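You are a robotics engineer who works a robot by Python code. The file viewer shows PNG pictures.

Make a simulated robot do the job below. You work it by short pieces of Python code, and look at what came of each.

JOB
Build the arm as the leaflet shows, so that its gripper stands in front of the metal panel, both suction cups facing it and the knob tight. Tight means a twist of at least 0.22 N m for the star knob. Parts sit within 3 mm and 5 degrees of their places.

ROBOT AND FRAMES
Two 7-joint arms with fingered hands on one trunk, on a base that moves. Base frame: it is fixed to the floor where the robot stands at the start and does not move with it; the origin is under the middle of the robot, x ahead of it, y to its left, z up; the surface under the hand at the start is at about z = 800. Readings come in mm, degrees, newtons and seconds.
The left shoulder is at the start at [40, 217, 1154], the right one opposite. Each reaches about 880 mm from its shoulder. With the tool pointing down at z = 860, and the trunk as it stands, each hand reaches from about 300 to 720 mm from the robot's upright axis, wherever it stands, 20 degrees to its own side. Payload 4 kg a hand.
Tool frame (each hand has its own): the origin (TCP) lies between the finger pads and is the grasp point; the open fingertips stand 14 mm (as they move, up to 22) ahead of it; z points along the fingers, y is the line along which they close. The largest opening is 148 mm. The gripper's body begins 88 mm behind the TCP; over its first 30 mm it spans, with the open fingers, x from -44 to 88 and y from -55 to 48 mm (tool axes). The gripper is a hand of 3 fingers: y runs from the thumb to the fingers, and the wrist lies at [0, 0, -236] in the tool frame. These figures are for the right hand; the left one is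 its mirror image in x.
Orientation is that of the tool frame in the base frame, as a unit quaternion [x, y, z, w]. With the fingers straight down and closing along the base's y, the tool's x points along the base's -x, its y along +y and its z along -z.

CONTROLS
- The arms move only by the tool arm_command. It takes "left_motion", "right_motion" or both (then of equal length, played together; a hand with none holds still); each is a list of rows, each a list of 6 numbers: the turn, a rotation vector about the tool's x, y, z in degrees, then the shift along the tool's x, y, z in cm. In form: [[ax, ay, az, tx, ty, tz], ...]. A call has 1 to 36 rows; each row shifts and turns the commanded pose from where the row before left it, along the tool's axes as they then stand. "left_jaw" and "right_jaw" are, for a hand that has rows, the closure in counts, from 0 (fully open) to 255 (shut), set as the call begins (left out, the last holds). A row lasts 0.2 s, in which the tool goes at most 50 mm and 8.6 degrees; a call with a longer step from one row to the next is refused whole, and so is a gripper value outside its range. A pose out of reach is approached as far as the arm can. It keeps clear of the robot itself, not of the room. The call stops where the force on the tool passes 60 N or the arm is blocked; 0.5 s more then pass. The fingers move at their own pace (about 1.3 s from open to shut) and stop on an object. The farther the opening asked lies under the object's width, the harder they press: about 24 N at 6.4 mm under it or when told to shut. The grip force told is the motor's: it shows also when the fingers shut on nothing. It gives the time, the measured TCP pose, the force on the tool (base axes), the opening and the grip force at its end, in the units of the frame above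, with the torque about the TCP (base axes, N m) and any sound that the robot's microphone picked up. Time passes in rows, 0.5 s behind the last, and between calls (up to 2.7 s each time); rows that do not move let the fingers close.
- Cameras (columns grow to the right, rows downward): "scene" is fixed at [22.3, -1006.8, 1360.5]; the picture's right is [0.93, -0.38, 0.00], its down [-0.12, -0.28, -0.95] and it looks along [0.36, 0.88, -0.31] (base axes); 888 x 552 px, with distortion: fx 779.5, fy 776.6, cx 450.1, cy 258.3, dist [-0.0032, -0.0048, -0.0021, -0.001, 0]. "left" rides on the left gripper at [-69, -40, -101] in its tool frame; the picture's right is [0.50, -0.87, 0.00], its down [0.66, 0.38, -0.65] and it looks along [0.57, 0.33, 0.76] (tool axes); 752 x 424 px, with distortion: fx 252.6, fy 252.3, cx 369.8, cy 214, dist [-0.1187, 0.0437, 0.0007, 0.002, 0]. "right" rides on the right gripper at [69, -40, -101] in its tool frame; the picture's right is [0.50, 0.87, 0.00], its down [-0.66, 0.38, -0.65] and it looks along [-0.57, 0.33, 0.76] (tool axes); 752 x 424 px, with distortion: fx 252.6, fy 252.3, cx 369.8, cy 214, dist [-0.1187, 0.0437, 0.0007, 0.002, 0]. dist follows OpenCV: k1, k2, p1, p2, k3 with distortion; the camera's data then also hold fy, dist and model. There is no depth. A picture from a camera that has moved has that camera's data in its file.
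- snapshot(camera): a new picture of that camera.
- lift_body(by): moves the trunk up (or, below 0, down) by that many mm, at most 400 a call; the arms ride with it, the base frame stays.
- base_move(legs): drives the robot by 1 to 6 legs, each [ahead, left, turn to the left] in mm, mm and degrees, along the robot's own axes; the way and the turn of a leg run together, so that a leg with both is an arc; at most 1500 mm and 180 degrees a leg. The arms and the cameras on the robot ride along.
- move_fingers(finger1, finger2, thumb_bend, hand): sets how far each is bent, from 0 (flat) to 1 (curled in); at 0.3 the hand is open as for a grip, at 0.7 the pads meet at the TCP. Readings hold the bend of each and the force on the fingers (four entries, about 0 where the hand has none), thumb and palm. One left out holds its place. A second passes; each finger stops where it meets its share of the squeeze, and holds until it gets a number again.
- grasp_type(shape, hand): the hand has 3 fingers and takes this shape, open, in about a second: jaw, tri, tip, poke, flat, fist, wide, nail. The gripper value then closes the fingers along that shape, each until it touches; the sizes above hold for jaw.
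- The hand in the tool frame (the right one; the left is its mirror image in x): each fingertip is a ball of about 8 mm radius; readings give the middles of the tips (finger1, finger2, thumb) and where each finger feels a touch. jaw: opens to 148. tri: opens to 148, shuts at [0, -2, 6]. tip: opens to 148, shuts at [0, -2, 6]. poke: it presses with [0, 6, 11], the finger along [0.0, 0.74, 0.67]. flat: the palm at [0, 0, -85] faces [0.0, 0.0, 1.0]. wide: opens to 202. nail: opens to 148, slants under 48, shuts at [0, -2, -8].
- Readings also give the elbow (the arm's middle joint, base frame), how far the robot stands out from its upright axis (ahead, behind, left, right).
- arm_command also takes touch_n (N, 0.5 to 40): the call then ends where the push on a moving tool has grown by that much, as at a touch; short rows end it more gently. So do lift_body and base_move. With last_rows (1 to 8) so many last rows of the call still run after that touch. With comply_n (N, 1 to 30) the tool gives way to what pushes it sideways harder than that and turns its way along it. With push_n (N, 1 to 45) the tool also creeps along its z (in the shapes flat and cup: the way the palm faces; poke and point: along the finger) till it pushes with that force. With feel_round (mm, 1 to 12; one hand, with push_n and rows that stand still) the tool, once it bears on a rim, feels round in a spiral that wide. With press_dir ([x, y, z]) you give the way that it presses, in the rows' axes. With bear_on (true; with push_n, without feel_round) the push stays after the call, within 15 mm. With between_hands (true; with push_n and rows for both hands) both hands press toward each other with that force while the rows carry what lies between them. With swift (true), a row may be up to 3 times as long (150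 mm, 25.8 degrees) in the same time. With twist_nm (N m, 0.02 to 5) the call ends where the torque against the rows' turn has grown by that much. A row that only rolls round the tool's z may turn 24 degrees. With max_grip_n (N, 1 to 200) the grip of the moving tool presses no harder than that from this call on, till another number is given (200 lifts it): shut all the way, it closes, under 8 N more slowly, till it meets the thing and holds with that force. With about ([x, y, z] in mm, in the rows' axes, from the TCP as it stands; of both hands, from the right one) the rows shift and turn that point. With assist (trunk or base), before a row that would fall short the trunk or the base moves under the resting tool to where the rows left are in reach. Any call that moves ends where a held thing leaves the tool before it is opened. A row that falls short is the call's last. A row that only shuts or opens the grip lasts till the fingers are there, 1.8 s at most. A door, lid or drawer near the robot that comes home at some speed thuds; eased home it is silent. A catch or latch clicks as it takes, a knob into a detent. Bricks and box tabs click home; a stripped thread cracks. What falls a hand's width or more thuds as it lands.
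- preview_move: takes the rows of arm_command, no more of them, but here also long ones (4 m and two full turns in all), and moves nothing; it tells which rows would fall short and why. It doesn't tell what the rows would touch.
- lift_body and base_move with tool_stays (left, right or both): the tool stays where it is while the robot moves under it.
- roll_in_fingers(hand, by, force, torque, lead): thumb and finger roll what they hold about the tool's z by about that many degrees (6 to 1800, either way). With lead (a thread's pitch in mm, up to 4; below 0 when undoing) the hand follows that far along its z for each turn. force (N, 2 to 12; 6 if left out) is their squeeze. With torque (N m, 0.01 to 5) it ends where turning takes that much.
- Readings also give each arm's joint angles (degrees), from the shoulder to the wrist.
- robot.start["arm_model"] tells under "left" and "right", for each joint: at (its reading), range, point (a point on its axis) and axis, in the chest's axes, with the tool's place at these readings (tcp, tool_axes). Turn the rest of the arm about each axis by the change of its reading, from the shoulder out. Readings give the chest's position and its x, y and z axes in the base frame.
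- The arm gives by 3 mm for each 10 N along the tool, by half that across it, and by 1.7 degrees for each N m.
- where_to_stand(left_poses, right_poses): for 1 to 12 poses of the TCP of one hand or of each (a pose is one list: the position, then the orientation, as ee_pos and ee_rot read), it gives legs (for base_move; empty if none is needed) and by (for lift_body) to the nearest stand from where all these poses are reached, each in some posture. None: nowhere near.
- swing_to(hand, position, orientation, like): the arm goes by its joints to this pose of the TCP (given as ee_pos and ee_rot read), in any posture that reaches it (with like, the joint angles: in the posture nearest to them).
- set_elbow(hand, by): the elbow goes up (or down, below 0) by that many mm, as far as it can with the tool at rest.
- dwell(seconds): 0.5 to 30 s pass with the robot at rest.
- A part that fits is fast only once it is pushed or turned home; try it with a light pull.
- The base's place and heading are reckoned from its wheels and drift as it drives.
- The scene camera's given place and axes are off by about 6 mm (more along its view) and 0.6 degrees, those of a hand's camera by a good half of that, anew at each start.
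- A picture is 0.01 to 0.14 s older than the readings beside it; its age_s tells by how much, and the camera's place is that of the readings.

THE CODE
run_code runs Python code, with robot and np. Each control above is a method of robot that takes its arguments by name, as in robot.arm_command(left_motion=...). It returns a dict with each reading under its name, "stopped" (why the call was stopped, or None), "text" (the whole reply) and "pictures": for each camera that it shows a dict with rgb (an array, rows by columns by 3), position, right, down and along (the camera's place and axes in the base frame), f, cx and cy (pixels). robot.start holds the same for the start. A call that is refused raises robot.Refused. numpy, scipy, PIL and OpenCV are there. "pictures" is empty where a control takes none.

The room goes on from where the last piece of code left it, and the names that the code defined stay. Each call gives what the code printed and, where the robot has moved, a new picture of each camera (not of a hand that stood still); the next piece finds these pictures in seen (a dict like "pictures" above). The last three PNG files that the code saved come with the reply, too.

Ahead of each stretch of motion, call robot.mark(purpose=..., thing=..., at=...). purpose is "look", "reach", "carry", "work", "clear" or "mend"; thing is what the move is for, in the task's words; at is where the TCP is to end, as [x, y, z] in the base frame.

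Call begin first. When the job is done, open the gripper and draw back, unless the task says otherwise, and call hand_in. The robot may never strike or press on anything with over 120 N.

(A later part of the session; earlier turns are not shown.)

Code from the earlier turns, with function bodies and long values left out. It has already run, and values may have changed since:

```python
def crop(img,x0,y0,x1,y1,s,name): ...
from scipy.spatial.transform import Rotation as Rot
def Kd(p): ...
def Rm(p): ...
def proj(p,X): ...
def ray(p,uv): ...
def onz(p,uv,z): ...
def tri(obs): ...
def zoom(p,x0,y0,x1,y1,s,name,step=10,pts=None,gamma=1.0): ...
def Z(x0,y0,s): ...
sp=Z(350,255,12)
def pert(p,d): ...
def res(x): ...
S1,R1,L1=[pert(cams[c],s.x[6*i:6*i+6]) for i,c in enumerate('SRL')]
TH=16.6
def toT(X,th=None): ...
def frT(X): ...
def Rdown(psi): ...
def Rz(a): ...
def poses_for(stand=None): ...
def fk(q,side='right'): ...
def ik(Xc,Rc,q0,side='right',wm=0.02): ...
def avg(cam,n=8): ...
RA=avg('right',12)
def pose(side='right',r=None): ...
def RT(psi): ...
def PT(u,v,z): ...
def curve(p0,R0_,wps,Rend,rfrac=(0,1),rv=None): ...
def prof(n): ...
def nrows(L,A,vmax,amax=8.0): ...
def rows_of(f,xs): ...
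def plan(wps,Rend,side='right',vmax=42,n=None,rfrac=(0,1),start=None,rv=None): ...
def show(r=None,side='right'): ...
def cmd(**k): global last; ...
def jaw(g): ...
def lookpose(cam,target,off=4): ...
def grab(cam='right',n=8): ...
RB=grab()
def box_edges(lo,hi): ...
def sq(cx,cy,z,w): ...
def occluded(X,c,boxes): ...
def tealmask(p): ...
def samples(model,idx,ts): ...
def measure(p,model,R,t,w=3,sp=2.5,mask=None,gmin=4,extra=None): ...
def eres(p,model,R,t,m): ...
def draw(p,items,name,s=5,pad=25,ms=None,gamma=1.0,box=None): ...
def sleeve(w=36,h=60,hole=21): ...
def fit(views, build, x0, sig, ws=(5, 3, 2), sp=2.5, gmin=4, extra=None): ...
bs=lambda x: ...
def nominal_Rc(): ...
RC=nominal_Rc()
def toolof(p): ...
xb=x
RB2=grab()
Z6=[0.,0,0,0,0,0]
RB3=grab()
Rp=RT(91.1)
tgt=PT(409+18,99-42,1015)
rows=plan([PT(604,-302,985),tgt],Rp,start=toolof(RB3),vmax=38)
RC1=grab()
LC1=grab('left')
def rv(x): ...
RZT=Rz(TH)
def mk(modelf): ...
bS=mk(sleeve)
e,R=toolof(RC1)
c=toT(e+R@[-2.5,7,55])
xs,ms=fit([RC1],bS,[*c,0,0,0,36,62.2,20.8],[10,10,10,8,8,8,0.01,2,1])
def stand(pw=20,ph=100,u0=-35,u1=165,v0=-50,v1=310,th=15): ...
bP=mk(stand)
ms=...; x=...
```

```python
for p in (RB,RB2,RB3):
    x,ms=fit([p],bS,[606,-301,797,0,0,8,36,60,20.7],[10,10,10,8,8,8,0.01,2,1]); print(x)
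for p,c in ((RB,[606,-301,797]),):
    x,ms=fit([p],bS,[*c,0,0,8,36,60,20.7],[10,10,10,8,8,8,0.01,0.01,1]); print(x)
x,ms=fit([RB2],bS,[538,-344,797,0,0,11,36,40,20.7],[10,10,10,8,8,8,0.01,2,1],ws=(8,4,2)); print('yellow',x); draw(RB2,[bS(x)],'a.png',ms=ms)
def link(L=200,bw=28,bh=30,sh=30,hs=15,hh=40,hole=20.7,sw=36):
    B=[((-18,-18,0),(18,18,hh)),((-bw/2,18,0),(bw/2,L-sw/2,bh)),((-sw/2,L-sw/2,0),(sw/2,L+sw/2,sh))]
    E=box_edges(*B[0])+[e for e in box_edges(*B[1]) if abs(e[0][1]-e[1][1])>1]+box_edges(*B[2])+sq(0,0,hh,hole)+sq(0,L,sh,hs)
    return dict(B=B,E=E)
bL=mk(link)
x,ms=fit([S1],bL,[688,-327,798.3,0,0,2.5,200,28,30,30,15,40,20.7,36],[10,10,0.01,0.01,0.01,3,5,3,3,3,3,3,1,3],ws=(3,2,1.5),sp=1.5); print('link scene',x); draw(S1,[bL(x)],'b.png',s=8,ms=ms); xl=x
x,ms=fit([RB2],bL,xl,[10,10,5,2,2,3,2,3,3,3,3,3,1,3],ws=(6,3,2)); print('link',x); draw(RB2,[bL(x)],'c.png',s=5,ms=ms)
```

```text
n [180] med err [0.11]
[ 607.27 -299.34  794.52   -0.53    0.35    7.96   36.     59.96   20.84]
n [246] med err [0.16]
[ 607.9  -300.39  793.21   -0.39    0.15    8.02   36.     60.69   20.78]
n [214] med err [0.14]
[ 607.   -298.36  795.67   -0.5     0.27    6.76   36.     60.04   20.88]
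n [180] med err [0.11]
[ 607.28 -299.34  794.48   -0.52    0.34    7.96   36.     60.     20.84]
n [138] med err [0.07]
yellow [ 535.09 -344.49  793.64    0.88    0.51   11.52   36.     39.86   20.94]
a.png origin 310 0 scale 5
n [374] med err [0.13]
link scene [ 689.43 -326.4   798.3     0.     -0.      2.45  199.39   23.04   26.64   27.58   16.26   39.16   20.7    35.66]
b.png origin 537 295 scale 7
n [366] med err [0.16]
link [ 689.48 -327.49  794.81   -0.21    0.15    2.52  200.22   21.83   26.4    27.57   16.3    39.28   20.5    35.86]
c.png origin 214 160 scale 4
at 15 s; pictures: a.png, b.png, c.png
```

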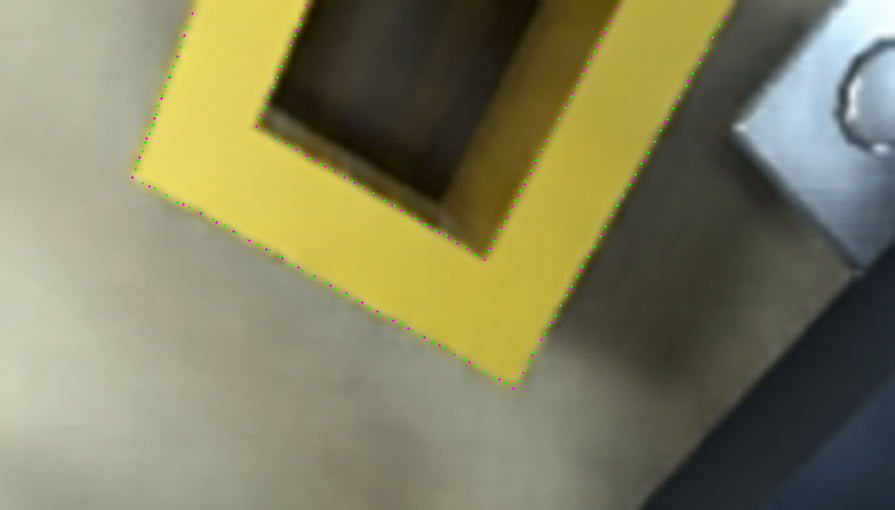

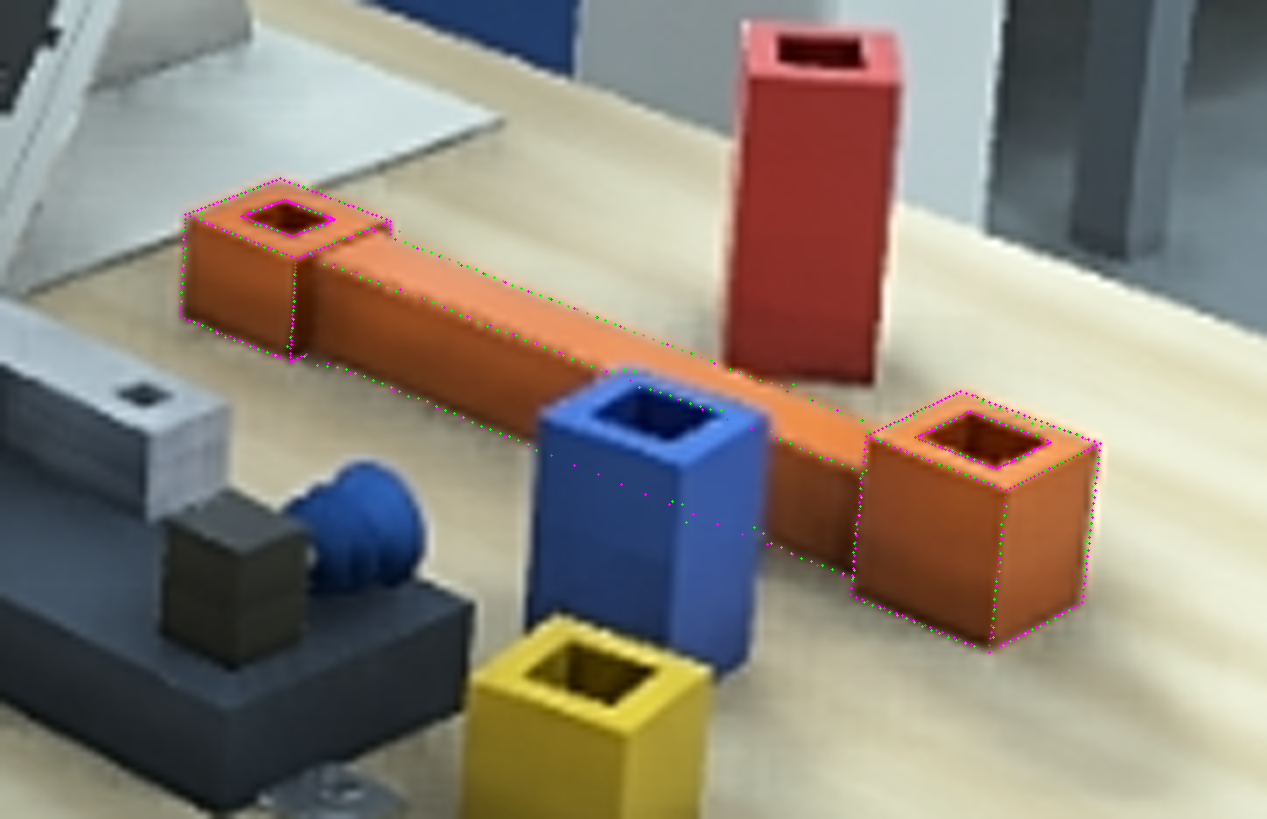

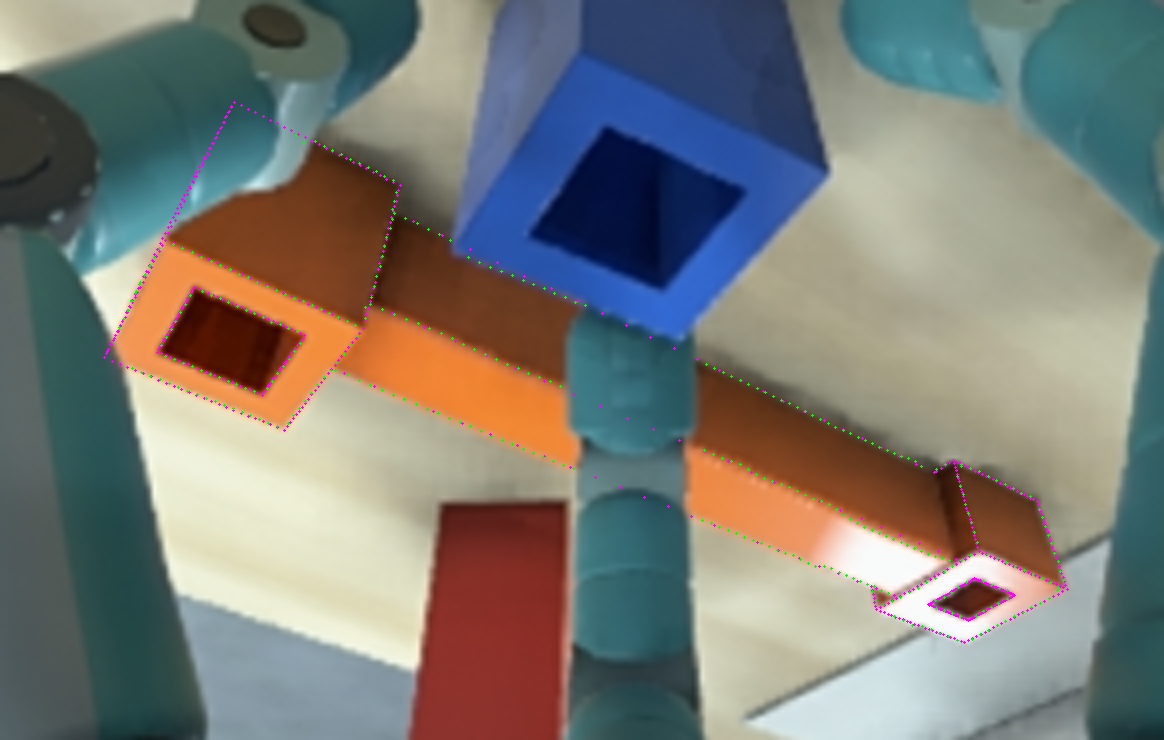

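```python
MROT=rv([-0.35,-0.25,0]); MPOS=np.array([2.8,-2.9,-4.0])
def fixcam(p):
    q={k:v for k,v in p.items()}; e,R=toolof(p); q['tool']=(e,R)
    q['position']=p['position']+R@MPOS
    q['right'],q['down'],q['along']=(R@MROT@RC.T).T
    return q
def stand(pw=20,ph=100,u0=-35,u1=165,v0=-50,v1=310,th=14):
    B=[((u0,v0,-th),(u1,v1,0)),((-pw/2,-pw/2,0),(pw/2,pw/2,ph-1.5))]
    E=box_edges(*B[0])
    E+=[e for e in box_edges(*B[1]) if not (e[0][2]>0 and e[1][2]>0)]
    return dict(B=B,E=E)
bP=mk(stand)
noplate=lambda Xw,uv: (toT(Xw)[:,0]<560)|(toT(Xw)[:,1]<190)
x,ms=fit([S1],bP,[409,99,812.5,0,0,0,20,100,-35,165,-50,310,14],[10,10,0.01,0.01,0.01,3,1,0.01,5,5,5,5,3],ws=(2,1.5,1.5),gmin=2,sp=1.5,extra=lambda Xw,uv:noplate(Xw,uv)&(uv[:,0]>328)); print('scene',x)
tp=toT(onz(S1,[sp(277,130)],932)); 
for nm,uv in (('tip',sp(277,128)),('top',sp(280,277))):
    d=ray(S1,uv)[0]; c=PT(x[0],x[1],0); t=((c-S1['position'])[:2]@d[:2])/(d[:2]@d[:2]); print(nm,toT(S1['position']+t*d))
draw(S1,[bP(x)],'a.png',s=7,ms=ms,box=(320,255,475,360))
RAf,RCf=fixcam(RA),fixcam(RC1)
x2,ms=fit([RAf,RCf],bP,[409,99,812.5,0,0,0.3,20,100,-35,165,-50,310,14],[10,10,5,0.01,0.01,3,0.01,0.01,5,5,5,5,0.01],ws=(3,2,1.5),gmin=2,extra=noplate); print('right both',x2)
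for p in (RAf,RCf):
    x,ms=fit([p],bP,x2,[10,10,5,1,1,3]+[0.01]*7,ws=(2,1.5),gmin=2,extra=noplate); print(x)
print(toT(onz(RCf,[(426.7,143.8)],930)),toT(onz(RAf,[(430,40.3)],930)),toT(tri([(RCf,(426.7,143.8)),(RAf,(430,40.3))])[0]))
xs,ms=fit([RCf],bS,[427,61,969,-1.5,0,1.4,36,60,20.8],[10,10,10,8,8,8,0.01,0.01,1]); print('sleeve',xs)
e,R=RCf['tool']; _,Rs,ts=bS(xs); print('in tool',R.T@(ts+Rs@[0,0,46]-e))
zoom(LC1,280,140,420,300,7,'b.png')
```

```text
n [358] med err [0.1]
scene [408.89  98.9  812.5    0.    -0.     0.63  20.3  100.   -33.56 166.85 -47.81 313.2   14.08]
tip [408.84  98.94 933.02]
top [408.64  99.06 910.5 ]
a.png origin 320 255 scale 7
n [208, 354] med err [0.16, 0.34]
right both [410.72 102.58 811.8    0.    -0.     0.29  20.   100.   -36.17 167.   -51.53 314.1   14.  ]
n [209] med err [0.16]
[410.58 102.7  810.66   0.07  -0.49   0.23  20.   100.   -36.17 167.   -51.53 314.1   14.  ]
n [360] med err [0.34]
[410.77 102.63 810.71   0.24  -0.22   0.32  20.   100.   -36.17 167.   -51.53 314.1   14.  ]
[410.73 101.65 930.  ] [410.07 103.12 930.  ] [410.48 102.57 929.51]
n [206] med err [0.14]
sleeve [427.33  61.63 969.91  -1.5   -0.42   1.4   36.    60.    20.64]
in tool [0.87 4.52 0.32]
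at 15 s; pictures: a.png, b.png
```

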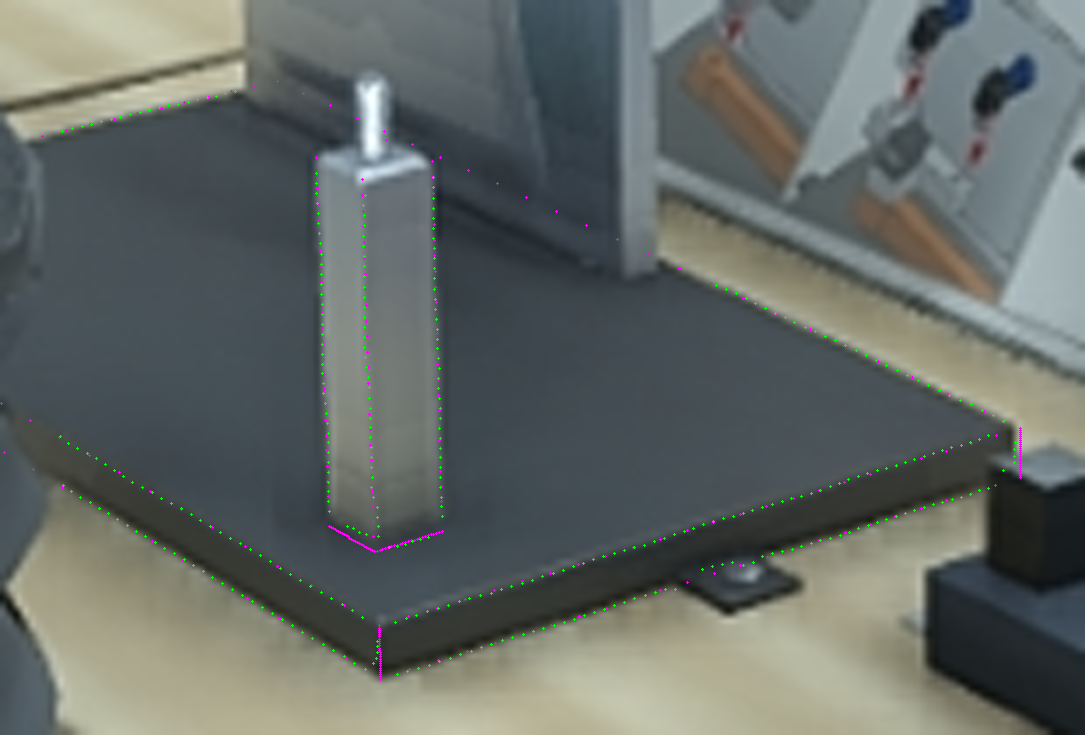

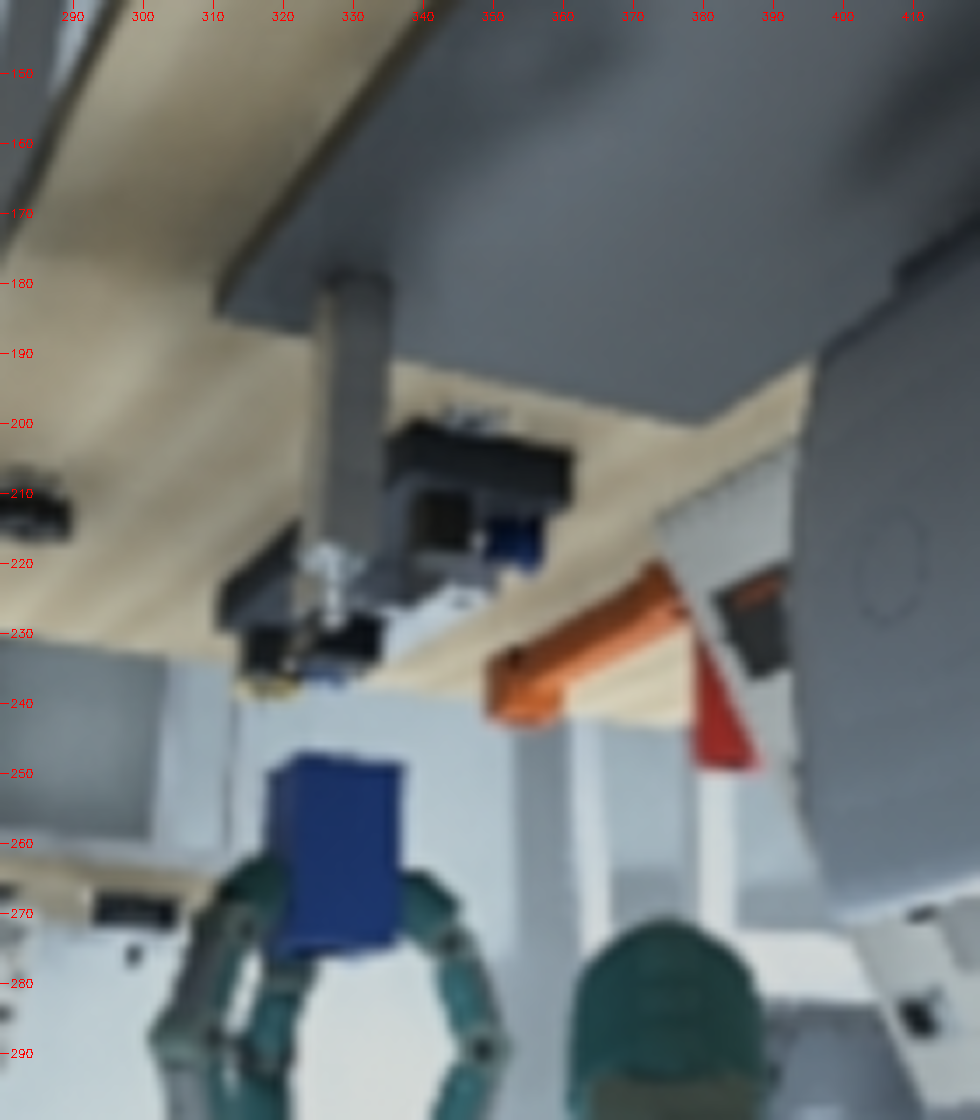

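```python
def tool_for(tool,held,target):
    e,R=tool; Rh,th=held; Rt,tt=target
    D=Rt@Rh.T; return tt+D@(e-th),D@R
POST=np.array([410.7,102.2]); PYAW=0.3
Rpost=RZT@rv([0.1,-0.1,0])@Rz(PYAW)
p1,Rg=tool_for(RCf['tool'],(Rs,ts),(Rpost,PT(*POST,962)))
p2,_=tool_for(RCf['tool'],(Rs,ts),(Rpost,PT(*POST,918)))
rows=plan([p1,p2],Rg,start=RCf['tool'],vmax=16,rfrac=(0,0.6))
cmd(right_motion=rows)
RD=fixcam(grab()); LD=grab('left'); SD=grab('scene',4)
xs2,ms=fit([RD],bS,[*POST,918,0,0,0.3,36,60,20.7],[10,10,10,8,8,8,0.01,0.01,1]); print('sleeve',xs2)
hid=lambda Xw,uv: noplate(Xw,uv)&~((uv[:,0]>325)&(uv[:,0]<440)&(uv[:,1]>122))
x,ms2=fit([RD],bP,x2*1+np.r_[0,0,-1,np.zeros(10)],[10,10,5,1,1,3]+[0.01]*7,ws=(3,2,1.5),gmin=2,extra=hid); print(x)
draw(RD,[bS(xs2),bP(x)],'a.png',s=5,ms=ms+ms2,box=(270,10,520,280))
zoom(SD,345,205,405,300,10,'b.png',step=5); zoom(LD,300,170,360,270,10,'c.png',step=5)
```

```text
t 16.9 stopped None | T [411.2  98.1 964.7] psi 89.72 tilt(u,v) -0.23 1.54 | F [ 0.4 -0.2 -1.1] M [0.01, -0.03, 0.0] gap 32.9 grip 24.2
   tips [[22.5, 13.0, 5.8], [-23.2, 13.0, 5.0], [0.2, -18.3, 4.1]] ff [24.5, 24.3, 0.0, 0.0, 10.0, 0.0] q [94.4, 27.0, -85.1, 127.8, -119.5, 111.5, 166.6] chest [20.2, 107.6, 1155.1] base [17.8, 100.2, 28.1]
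   > right_touch: [[18.3, 12.9, 4.9], [-18.4, 13.2, 5.1], [0.0, -12.9, 4.2]]
   > right joints allow a turn about the tool's z of: [40.0, -340.0]
n [207] med err [0.16]
sleeve [410.19 101.62 919.48   0.01   0.02   0.23  36.    60.    20.73]
n [327] med err [0.2]
[412.23 101.54 798.6    3.1   -6.14   0.5   20.   100.   -36.17 167.   -51.53 314.1   14.  ]
a.png origin 270 10 scale 4
at 17 s; pictures: scene, right, a.png, b.png, c.png
```

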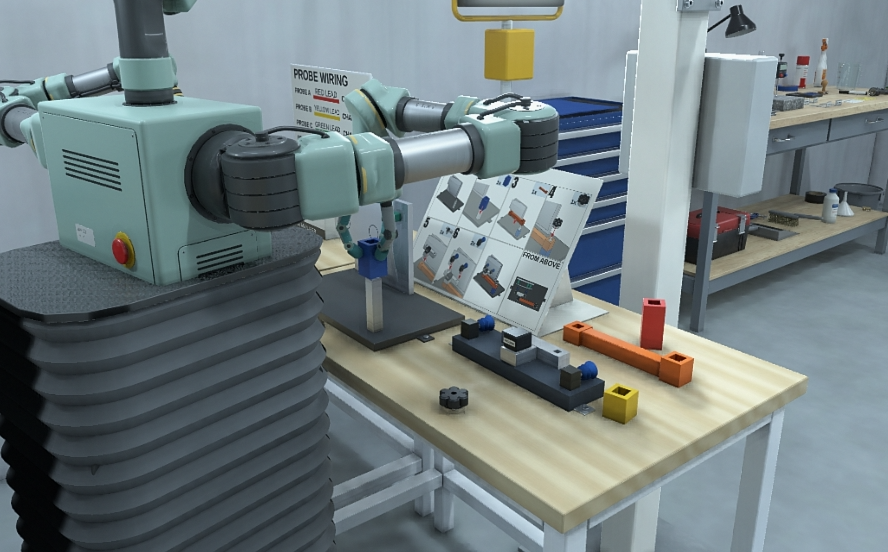

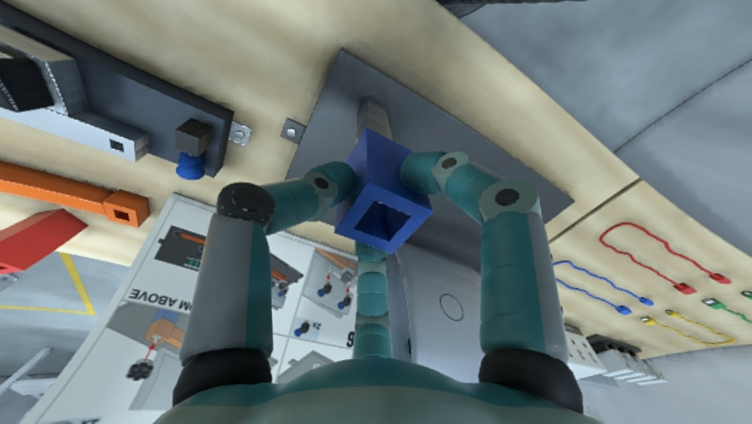

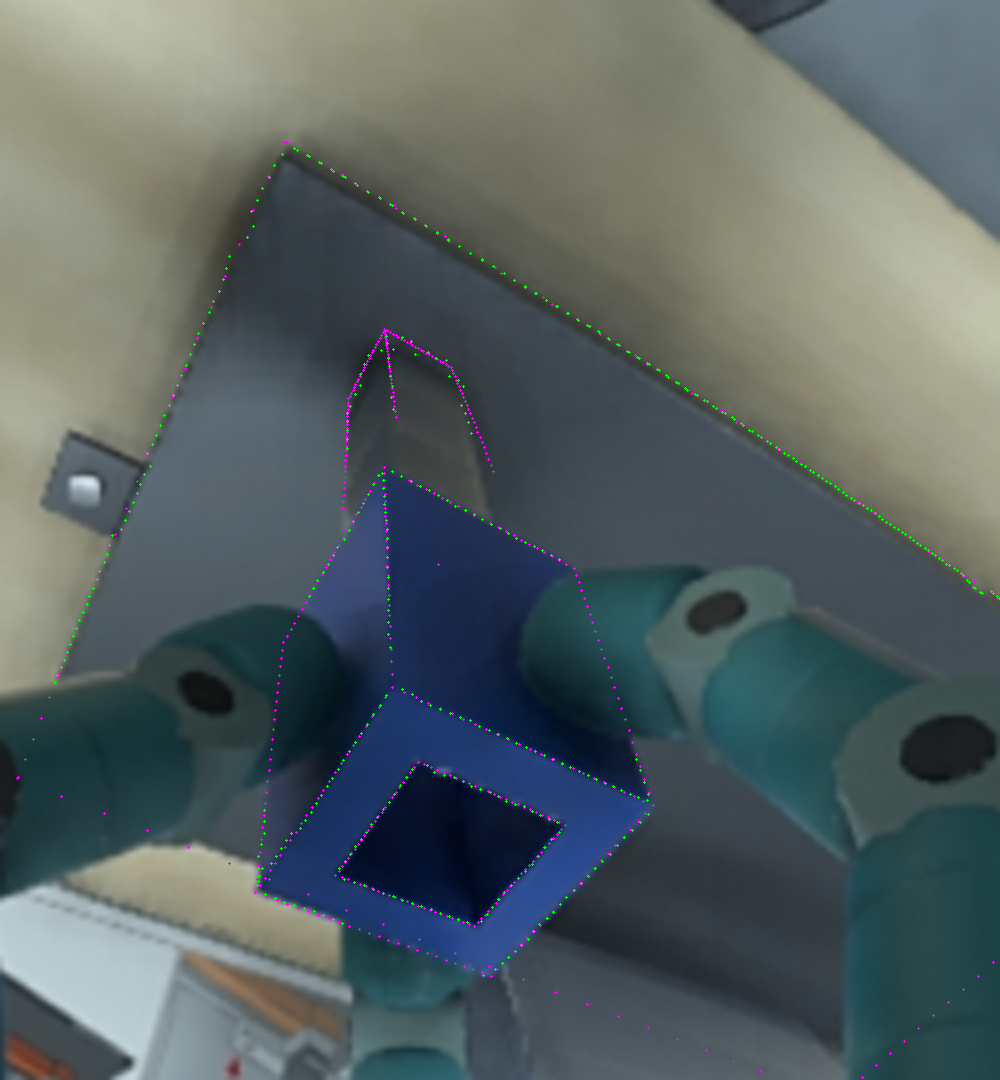

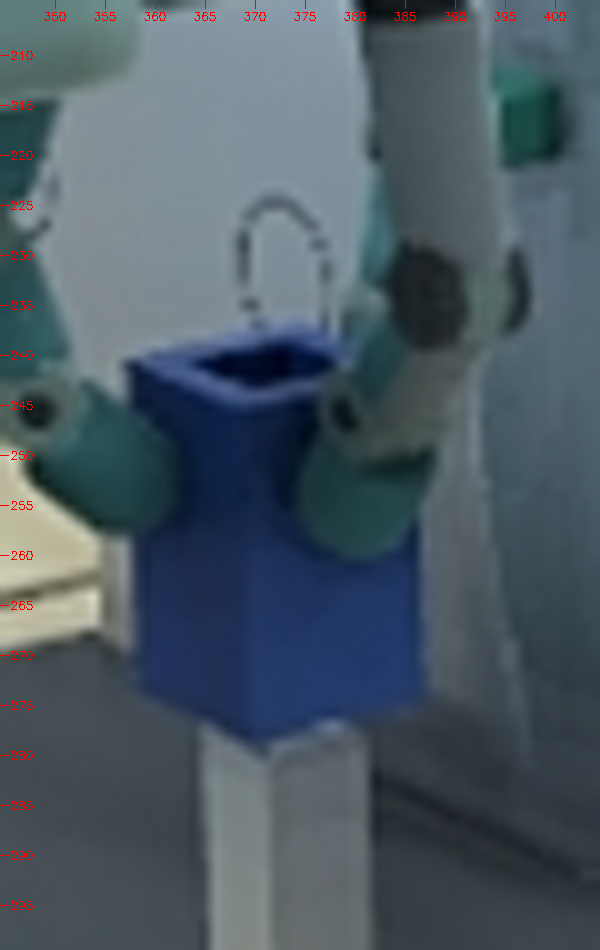

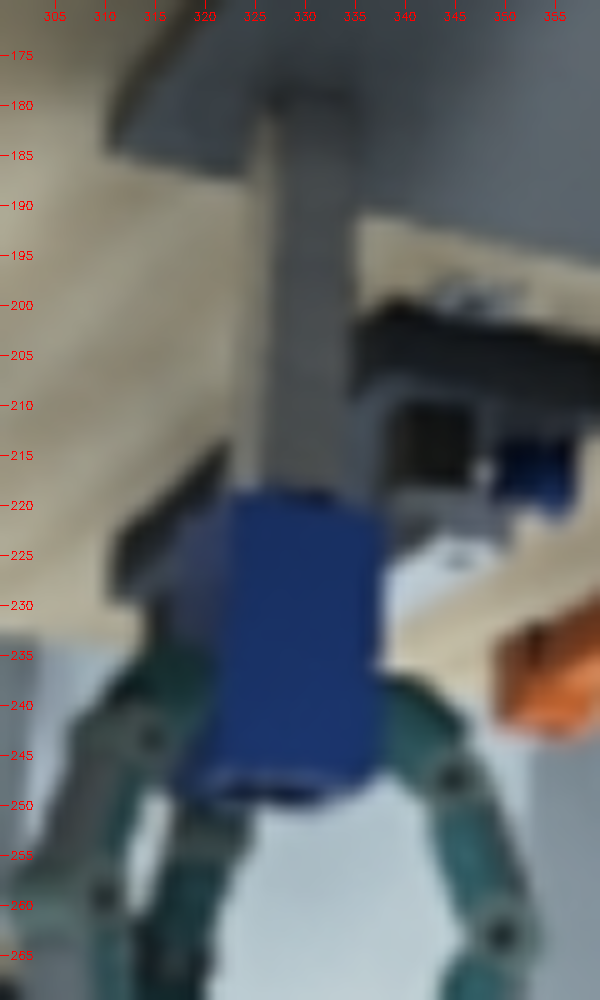

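```python
def postm(pw=20,z0=8,z1=85):
    B=[((-pw/2,-pw/2,0),(pw/2,pw/2,98))]
    return dict(B=B,E=[(np.array([a*pw/2,b*pw/2,z0]),np.array([a*pw/2,b*pw/2,z1])) for a in(-1,1) for b in(-1,1)])
bPo=mk(postm)
def lateral(p,A,B):
    d=(A+B)/2-p['position']; n=np.array([-d[1],d[0],0]); n/=np.linalg.norm(n); return toT(n)[:2],(A-B)@n
SDf=dict(S1); SDf['rgb']=SD['rgb']; SDf.pop('lin',None); SDf.pop('mask',None)
for nm,p,ex in (('R',RD,lambda X,uv:uv[:,1]<124),('S',SDf,None),('L',LD,None)):
    c=[410.5,102] if nm!='S' else [409,99]
    xp,m1=fit([p],bPo,[*c,811.5,0,0,0.3,20,8,85],[5,5,0.01,0.01,0.01,0.01,0.01,0.01,0.01],ws=(3,2,1.5),gmin=1.5,sp=1.5,extra=ex)
    if nm=='R': xq,m2=xs2,[]
    else: xq,m2=fit([p],bS,[*xp[:2],918,0,0,0.3,36,60,20.7],[5,5,5,0.01,0.01,0.01,0.01,0.01,0.01],ws=(2,1.5,1.5),sp=1.5)
    print(nm,xp[:3],xq[:3],'sleeve-post',lateral(p,PT(*xq[:3]),PT(*xp[:3])))
    draw(p,[bS(xq),bPo(xp)],nm+'.png',s=7,ms=m1+m2,pad=12)
```

```text
n [41] med err [0.19]
R [409.91 100.67 811.5 ] [410.19 101.62 919.48] sleeve-post (array([-0.58,  0.82]), np.float64(0.6131070487884125))
R.png origin 321 83 scale 6
n [81] med err [0.09]
n [98] med err [0.13]
S [408.03  97.62 811.5 ] [411.32 103.54 914.77] sleeve-post (array([-0.85,  0.53]), np.float64(0.3675406875025985))
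S.png origin 344 224 scale 7
n [50] med err [0.14]
n [53] med err [0.27]
L [411.85 104.46 811.5 ] [412.15 103.54 918.01] sleeve-post (array([0.94, 0.34]), np.float64(-0.02424523185687353))
L.png origin 303 169 scale 7
at 17 s; pictures: R.png, S.png, L.png
```

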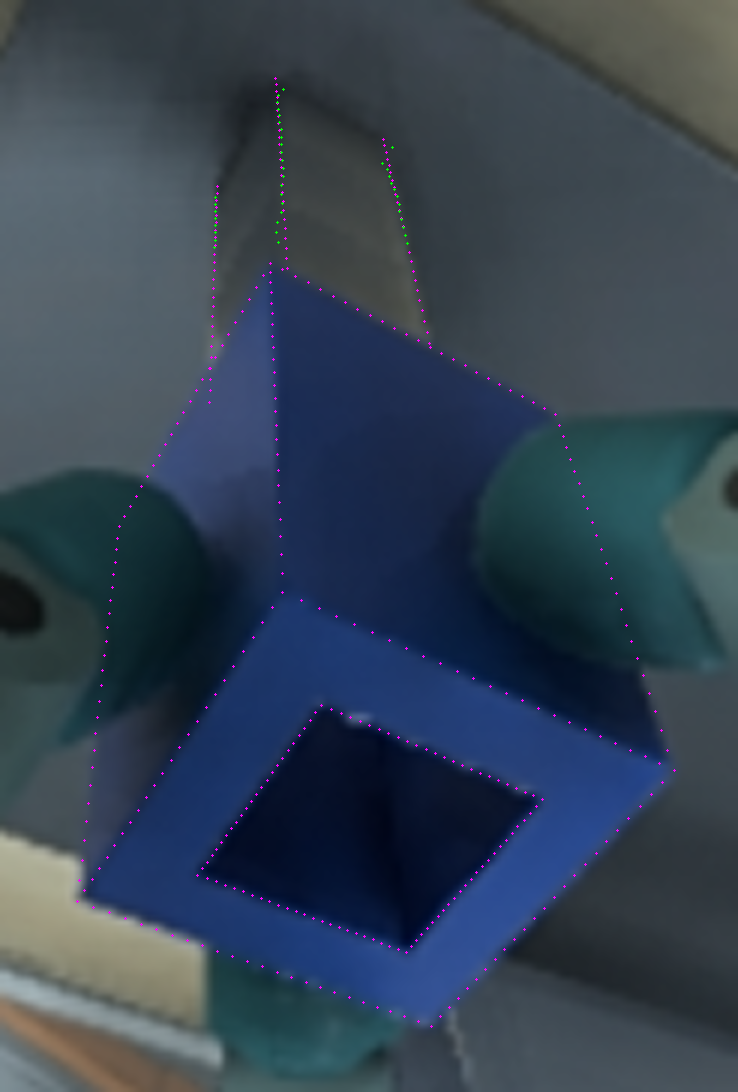

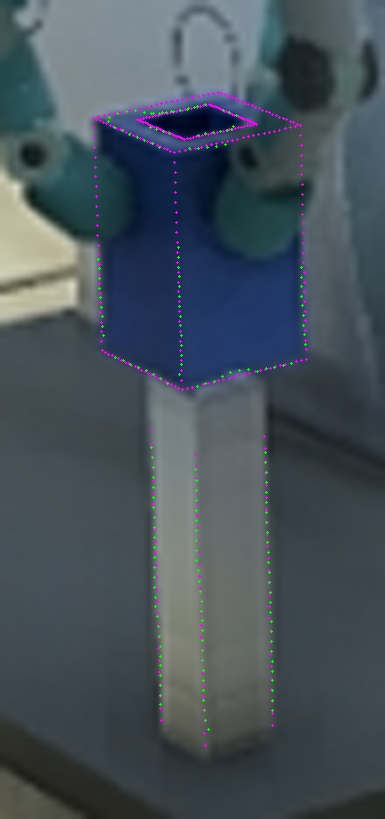

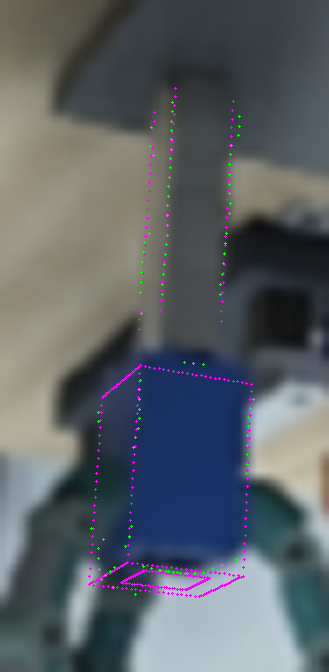

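```python
def rel_rows(R,steps):
    return [[0.,0.,0.]+[float(a) for a in R.T@frT(np.array(s,float))/10] for s in steps]
e,R=RD['tool']
steps=[(0.2,-0.5,-3),(0,0,-3),(0,0,-3),(0,0,-3),(0,0,-4)]+[(0,0,-5)]*17+[(0,0,-3)]*4
cmd(right_motion=rel_rows(R,steps),touch_n=9)
```

```text
t 22.4 stopped stopped in row 25 (right hand): the force on the tool changed by as much as was asked; the commanded pose now lies on the row's line, as far along as the tool got | T [409.9  96.6 863.5] psi 89.84 tilt(u,v) -0.24 1.54 | F [-0.5 -2.   0.7] M [-0.05, -0.03, 0.0] gap 33.2 grip 24.6
   tips [[22.5, 13.0, 5.8], [-22.1, 13.3, 5.1], [0.7, -18.8, 5.3]] ff [26.9, 26.7, 0.0, 0.0, 7.9, 0.0] q [84.2, 27.1, -94.3, 127.6, -131.6, 104.1, 170.1] chest [20.2, 105.7, 1151.8] base [17.8, 100.2, 28.1]
   > right_touch: [[18.2, 12.5, 5.4], [-18.4, 12.3, 4.8], [-0.3, -12.0, 5.3]]
   > right joints allow a turn about the tool's z of: [30.0, -360.0]
   > stopped in row 25 (right hand): the force on the tool changed by as much as was asked; the commanded pose now lies on the row's line, as far along as the tool got
at 22 s; pictures: scene, right
```

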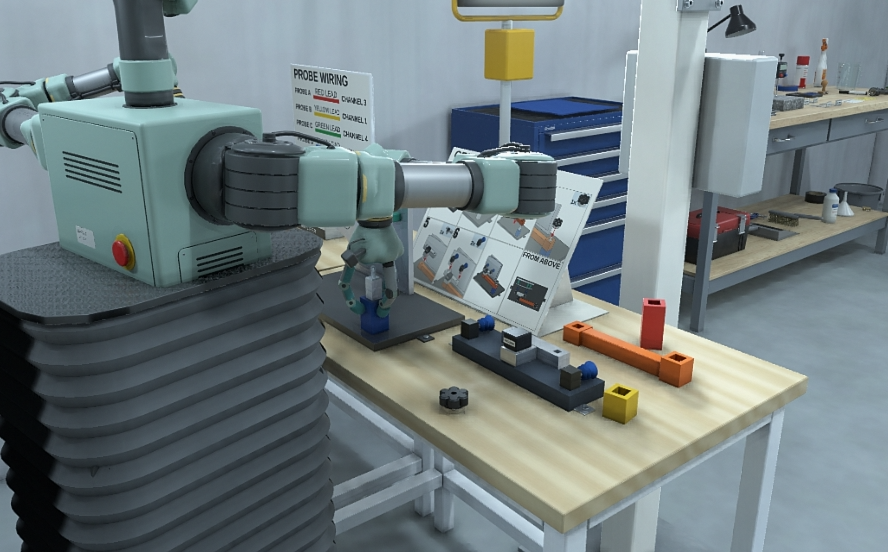

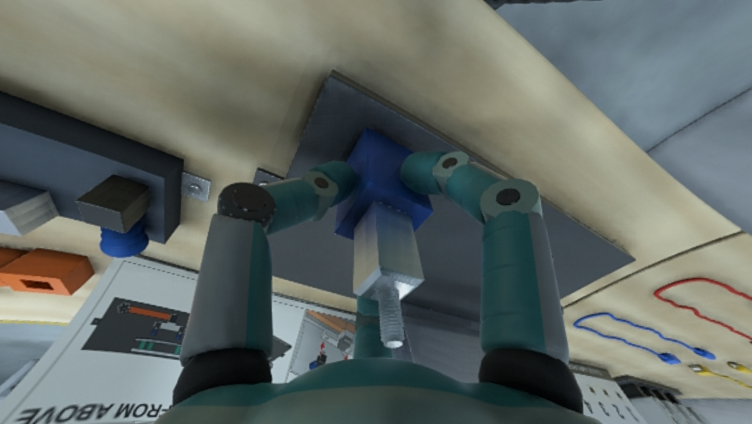

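```python
RE=fixcam(grab()); SE=grab('scene',4)
def scn(p):
    q=dict(S1); q['rgb']=p['rgb']; q.pop('lin',None); q.pop('mask',None); return q
SE=scn(SE)
zoom(RE,320,180,450,360,6,'a.png')
x,ms=fit([SE],bS,[409,99,815,0,0,0.3,36,60,20.7],[0.01,3,5,0.01,0.01,0.01,0.01,0.01,0.01],ws=(2,1.5,1.5),sp=1.5,extra=lambda X,uv:uv[:,1]>315); print(x)
draw(SE,[bS(x),bP([409,99,812.5,0,0,0.5,20,100,-33.56,166.85,-47.81,313.2,14])],'b.png',s=12,ms=ms,box=(340,260,410,360),gamma=0.7)
e,R=RE['tool']; print(toT(e))
c=PT(410.5,101.5,0)
def zon(p,uv,c):
    d=ray(p,uv)[0]; t=((c-p['position'])[:2]@d[:2])/(d[:2]@d[:2]); return toT(p['position']+t*d)
print(zon(RE,(395,344),c), zon(RE,(386,285),c))
```

```text
n [39] med err [0.26]
[409.    98.78 814.18   0.    -0.     0.3   36.    60.    20.7 ]
b.png origin 340 260 scale 11
[408.77  97.05 861.94]
[409.04 103.52 933.71] [409.85 102.44 910.22]
at 22 s; pictures: a.png, b.png
```

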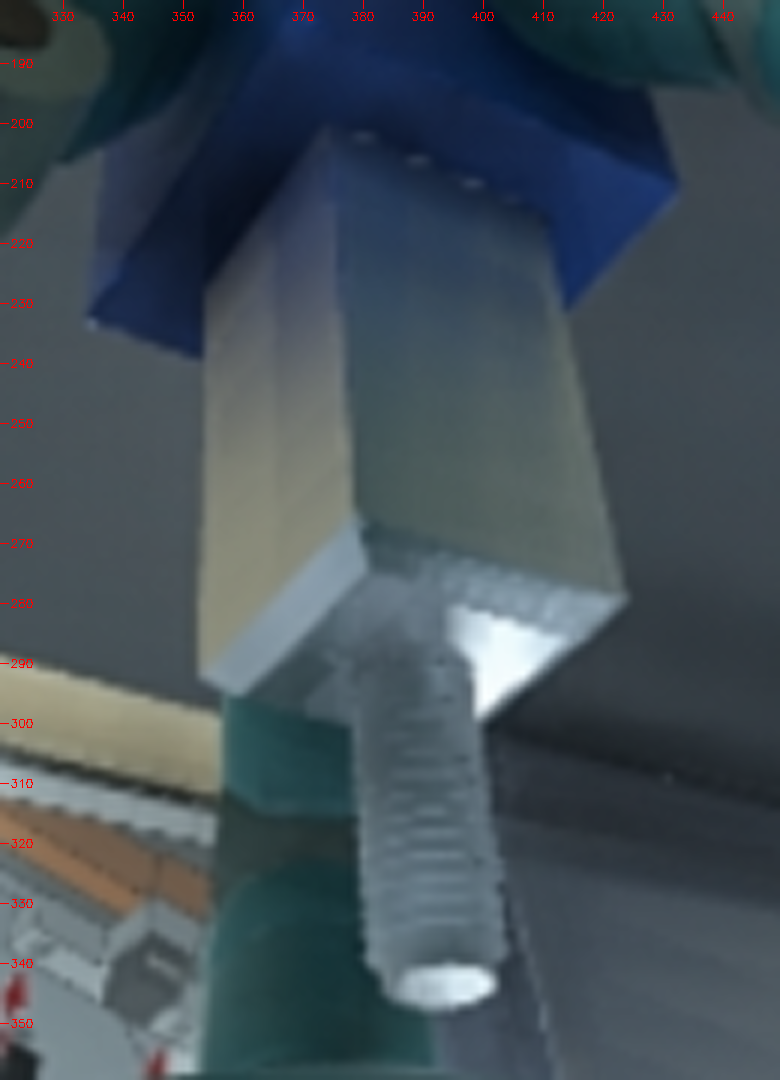

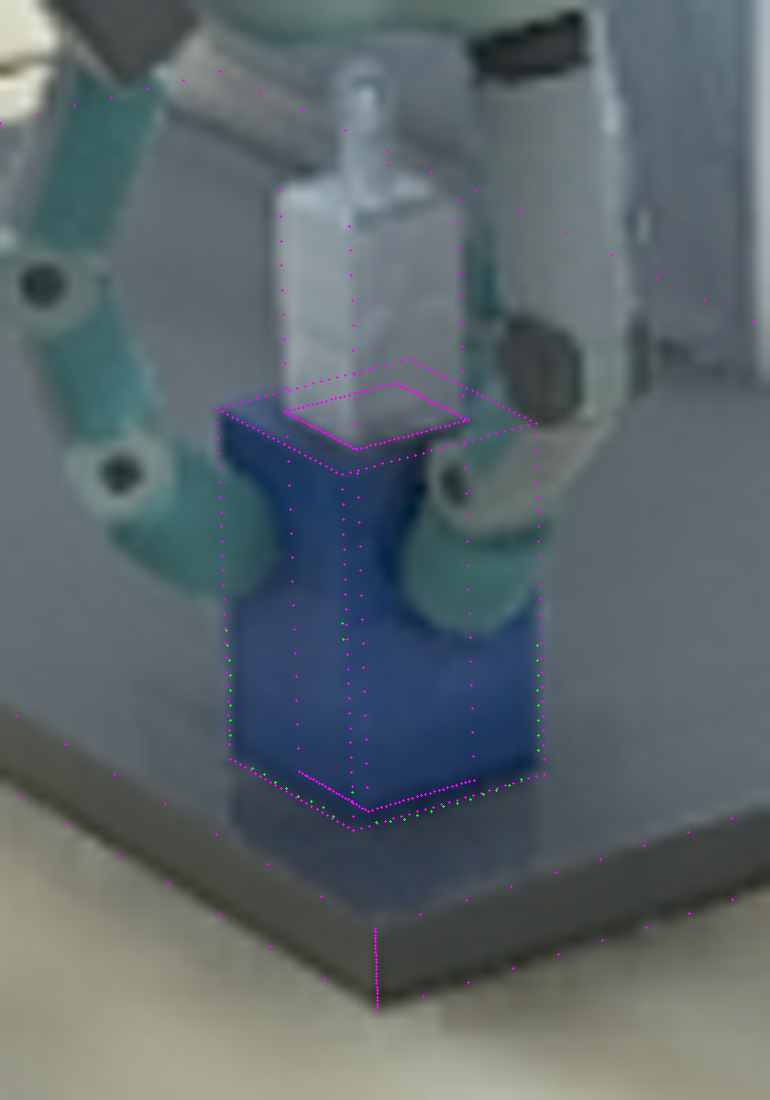

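```python
e,R=RE['tool']; T0=toT(e)
robot.mark(purpose='clear',thing='blue sleeve',at=[float(a) for a in PT(T0[0],T0[1],960)])
rows=[Z6,Z6]+plan([PT(T0[0],T0[1]+2,1010),PT(600,-170,1000),PT(692.5,-252,895)],RT(122.5),start=(e,R),rfrac=(0.2,0.9))
print(len(rows),robot.preview_move(right_motion=rows)['text'])
f,L,A=curve(e,R,[PT(T0[0],T0[1]+2,1010),PT(600,-170,1000),PT(692.5,-252,895)],RT(122.5))
print(np.round([toT(f(x)[0]) for x in prof(len(rows)-2)]))
```

```text
19 every row is in reach
right fingertips at the last pose, as now bent (base frame): [[714.0, -50.0, 890.0], [742.0, -17.0, 890.0], [752.0, -54.0, 890.0]]
[[ 409.   97.  862.]
 [ 409.   97.  878.]
 [ 409.   98.  911.]
 [ 409.   98.  951.]
 [ 418.   86.  988.]
 [ 439.   57. 1006.]
 [ 462.   24. 1007.]
 [ 486.   -9. 1006.]
 [ 509.  -42. 1005.]
 [ 532.  -75. 1004.]
 [ 556. -108. 1002.]
 [ 580. -140.  997.]
 [ 605. -169.  984.]
 [ 629. -195.  965.]
 [ 653. -217.  940.]
 [ 673. -234.  917.]
 [ 686. -246.  902.]
 [ 692. -252.  895.]]
at 22 s; pictures: scene
```

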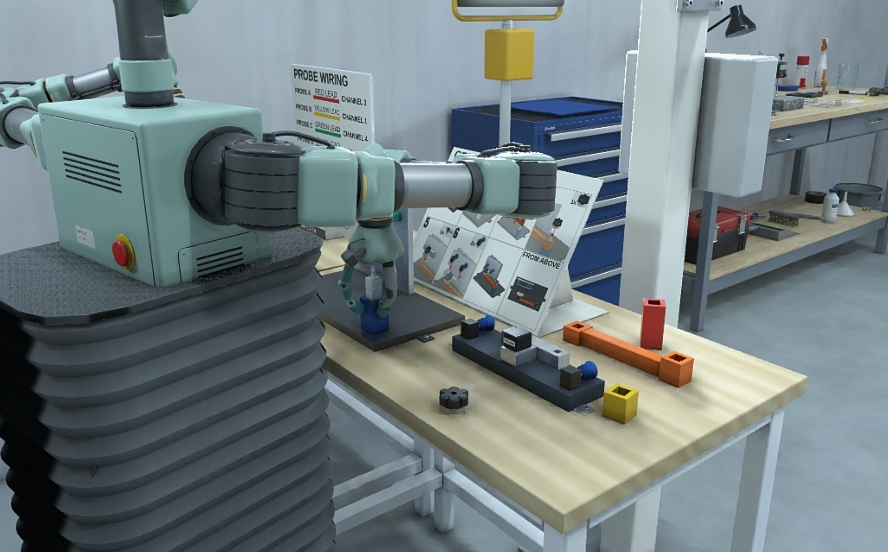

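```python
rows=rows[1:]
cmd(right_motion=rows[:1],right_jaw=jaw(62))
robot.mark(purpose='reach',thing='orange link',at=[float(a) for a in PT(692.5,-252,822)])
cmd(right_motion=rows[1:])
RF=fixcam(grab())
XL=[689.5,-327,799,0,0,2.5,200,22,26.5,28,16.5,40,20.8,36]
x,ms=fit([RF],bL,XL,[10,10,5,2,2,3,0.01,2,2,2,1,2,1,0.01],ws=(5,3,2)); print('link',x); draw(RF,[bL(x)],'a.png',s=5,ms=ms); xl=x
```

```text
t 23.9 stopped None | T [410.   97.  863.3] psi 89.84 tilt(u,v) -0.22 1.65 | F [-0.3 -0.3 -0.2] M [-0.01, 0.03, 0.02] gap 61.9 grip 0.0
   tips [[34.3, 19.7, 6.5], [-33.8, 19.6, 5.7], [-0.2, -39.1, 6.5]] ff [0.0, 0.1, 0.0, 0.0, 0.0, 0.0] q [84.1, 27.2, -94.3, 127.6, -131.6, 104.0, 170.0] chest [20.4, 106.1, 1151.8] base [17.9, 100.2, 28.1]
   > right joints allow a turn about the tool's z of: [30.0, -360.0]
t 28.1 stopped None | T [ 695.5 -251.8  893.8] psi 122.58 tilt(u,v) -0.37 0.18 | F [ 0.6 -0.1  0.1] M [0.03, 0.0, 0.02] gap 62.0 grip 0.0
   tips [[34.2, 18.6, 6.9], [-33.8, 19.6, 5.7], [-0.2, -39.1, 6.5]] ff [0.0, 0.1, 0.0, 0.0, 0.1, 0.0] q [95.8, 51.8, -105.8, 62.2, -111.3, 98.3, 48.1] chest [20.8, 105.8, 1150.0] base [17.8, 100.2, 28.1]
   > right joints allow a turn about the tool's z of: [130.0, -220.0]
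n [488] med err [0.19]
link [ 688.63 -328.5   799.55    0.25    0.26    2.54  200.     22.61   29.     29.15   16.23   40.24   21.01   36.  ]
a.png origin 245 0 scale 3
at 28 s; pictures: scene, right, a.png
```

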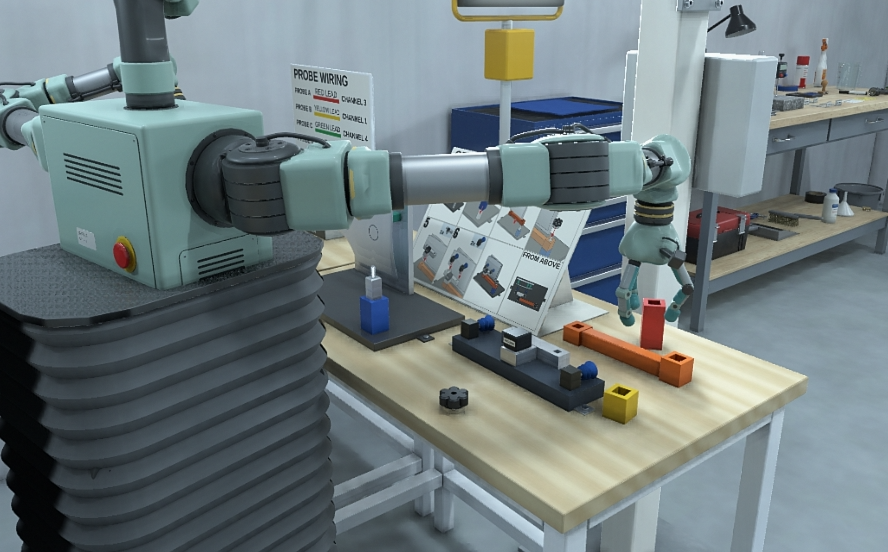

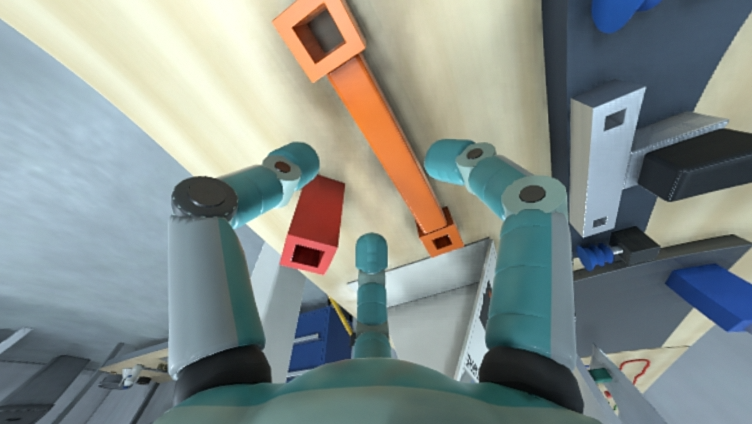

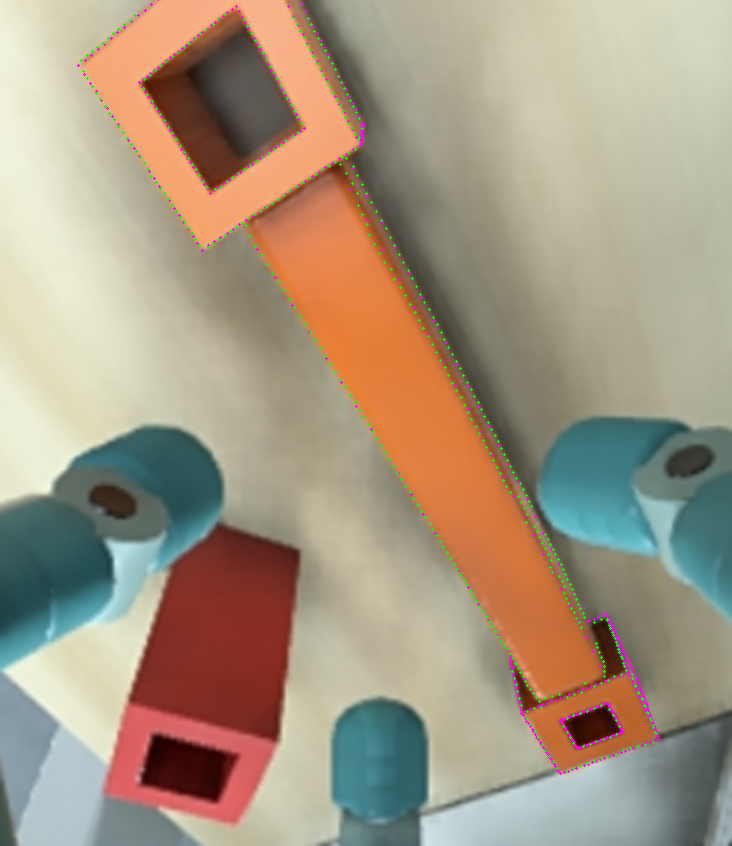

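```python
cr=toT(onz(RF,[(287.5,234),(336.5,246.5),(323.5,274),(279.5,264)],880)); print(cr)
e,R=RF['tool']; _,Rl,tl=bL(xl)
tgt=tl+Rz(TH+xl[5])@np.array([6.6,74,21.5]); Rg=RT(120+xl[5]); print(toT(tgt),toT(e))
for h in (60,-60):
    d=np.array([np.cos(np.radians(h+xl[5])),np.sin(np.radians(h+xl[5]))]); rel=cr[:,:2]-toT(tgt)[:2]
    print(h,'along',rel@d,'perp',rel@[d[1],-d[0]])
```

```text
[[ 764.64 -244.19  880.  ]
 [ 741.75 -218.09  880.  ]
 [ 768.71 -194.99  880.  ]
 [ 791.91 -221.16  880.  ]]
[ 691.94 -254.28  821.05] [ 697.08 -251.65  893.55]
60 along [42.47 55.07 88.   75.48] perp [59.85 27.51 40.78 73.43]
-60 along [30.6  -3.71 -8.69 25.86] perp [ -66.71  -61.45  -96.6  -102.08]
at 28 s; pictures: none, as the robot has not moved
```

```python
cmd(right_motion=plan([tgt+[0,0,35],tgt],Rg,start=(e,R),vmax=22))
RF2=fixcam(grab(n=4))
x,ms=fit([RF2],bL,xl,[10,10,5,2,2,3,0.01,0.5,0.5,0.5,0.5,0.5,0.5,0.01],ws=(5,3,2)); print('link',x)
e,R=RF2['tool']; _,Rl,tl=bL(x); rel=Rl.T@(e-tl); print('tcp in link',rel)
```

```text
t 29.7 stopped None | T [ 690.3 -253.7  820.9] psi 122.69 tilt(u,v) 0.19 0.26 | F [-0.3 -0.1  0.4] M [0.02, 0.0, 0.02] gap 62.0 grip 0.0
   tips [[34.2, 18.6, 6.9], [-33.8, 19.6, 5.7], [-0.2, -39.1, 6.5]] ff [0.0, 0.0, 0.0, 0.0, 0.0, 0.0] q [86.5, 52.2, -103.2, 62.2, -110.4, 88.6, 52.5] chest [20.8, 105.8, 1150.0] base [17.9, 100.2, 28.1]
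   > right joints allow a turn about the tool's z of: [120.0, -220.0]
n [692] med err [0.19]
link [ 687.17 -328.18  800.09    0.23    0.03    2.55  200.     22.46   28.06   28.98   16.33   40.3    21.04   36.  ]
tcp in link [ 6.31 74.17 20.64]
at 30 s; pictures: scene, right
```

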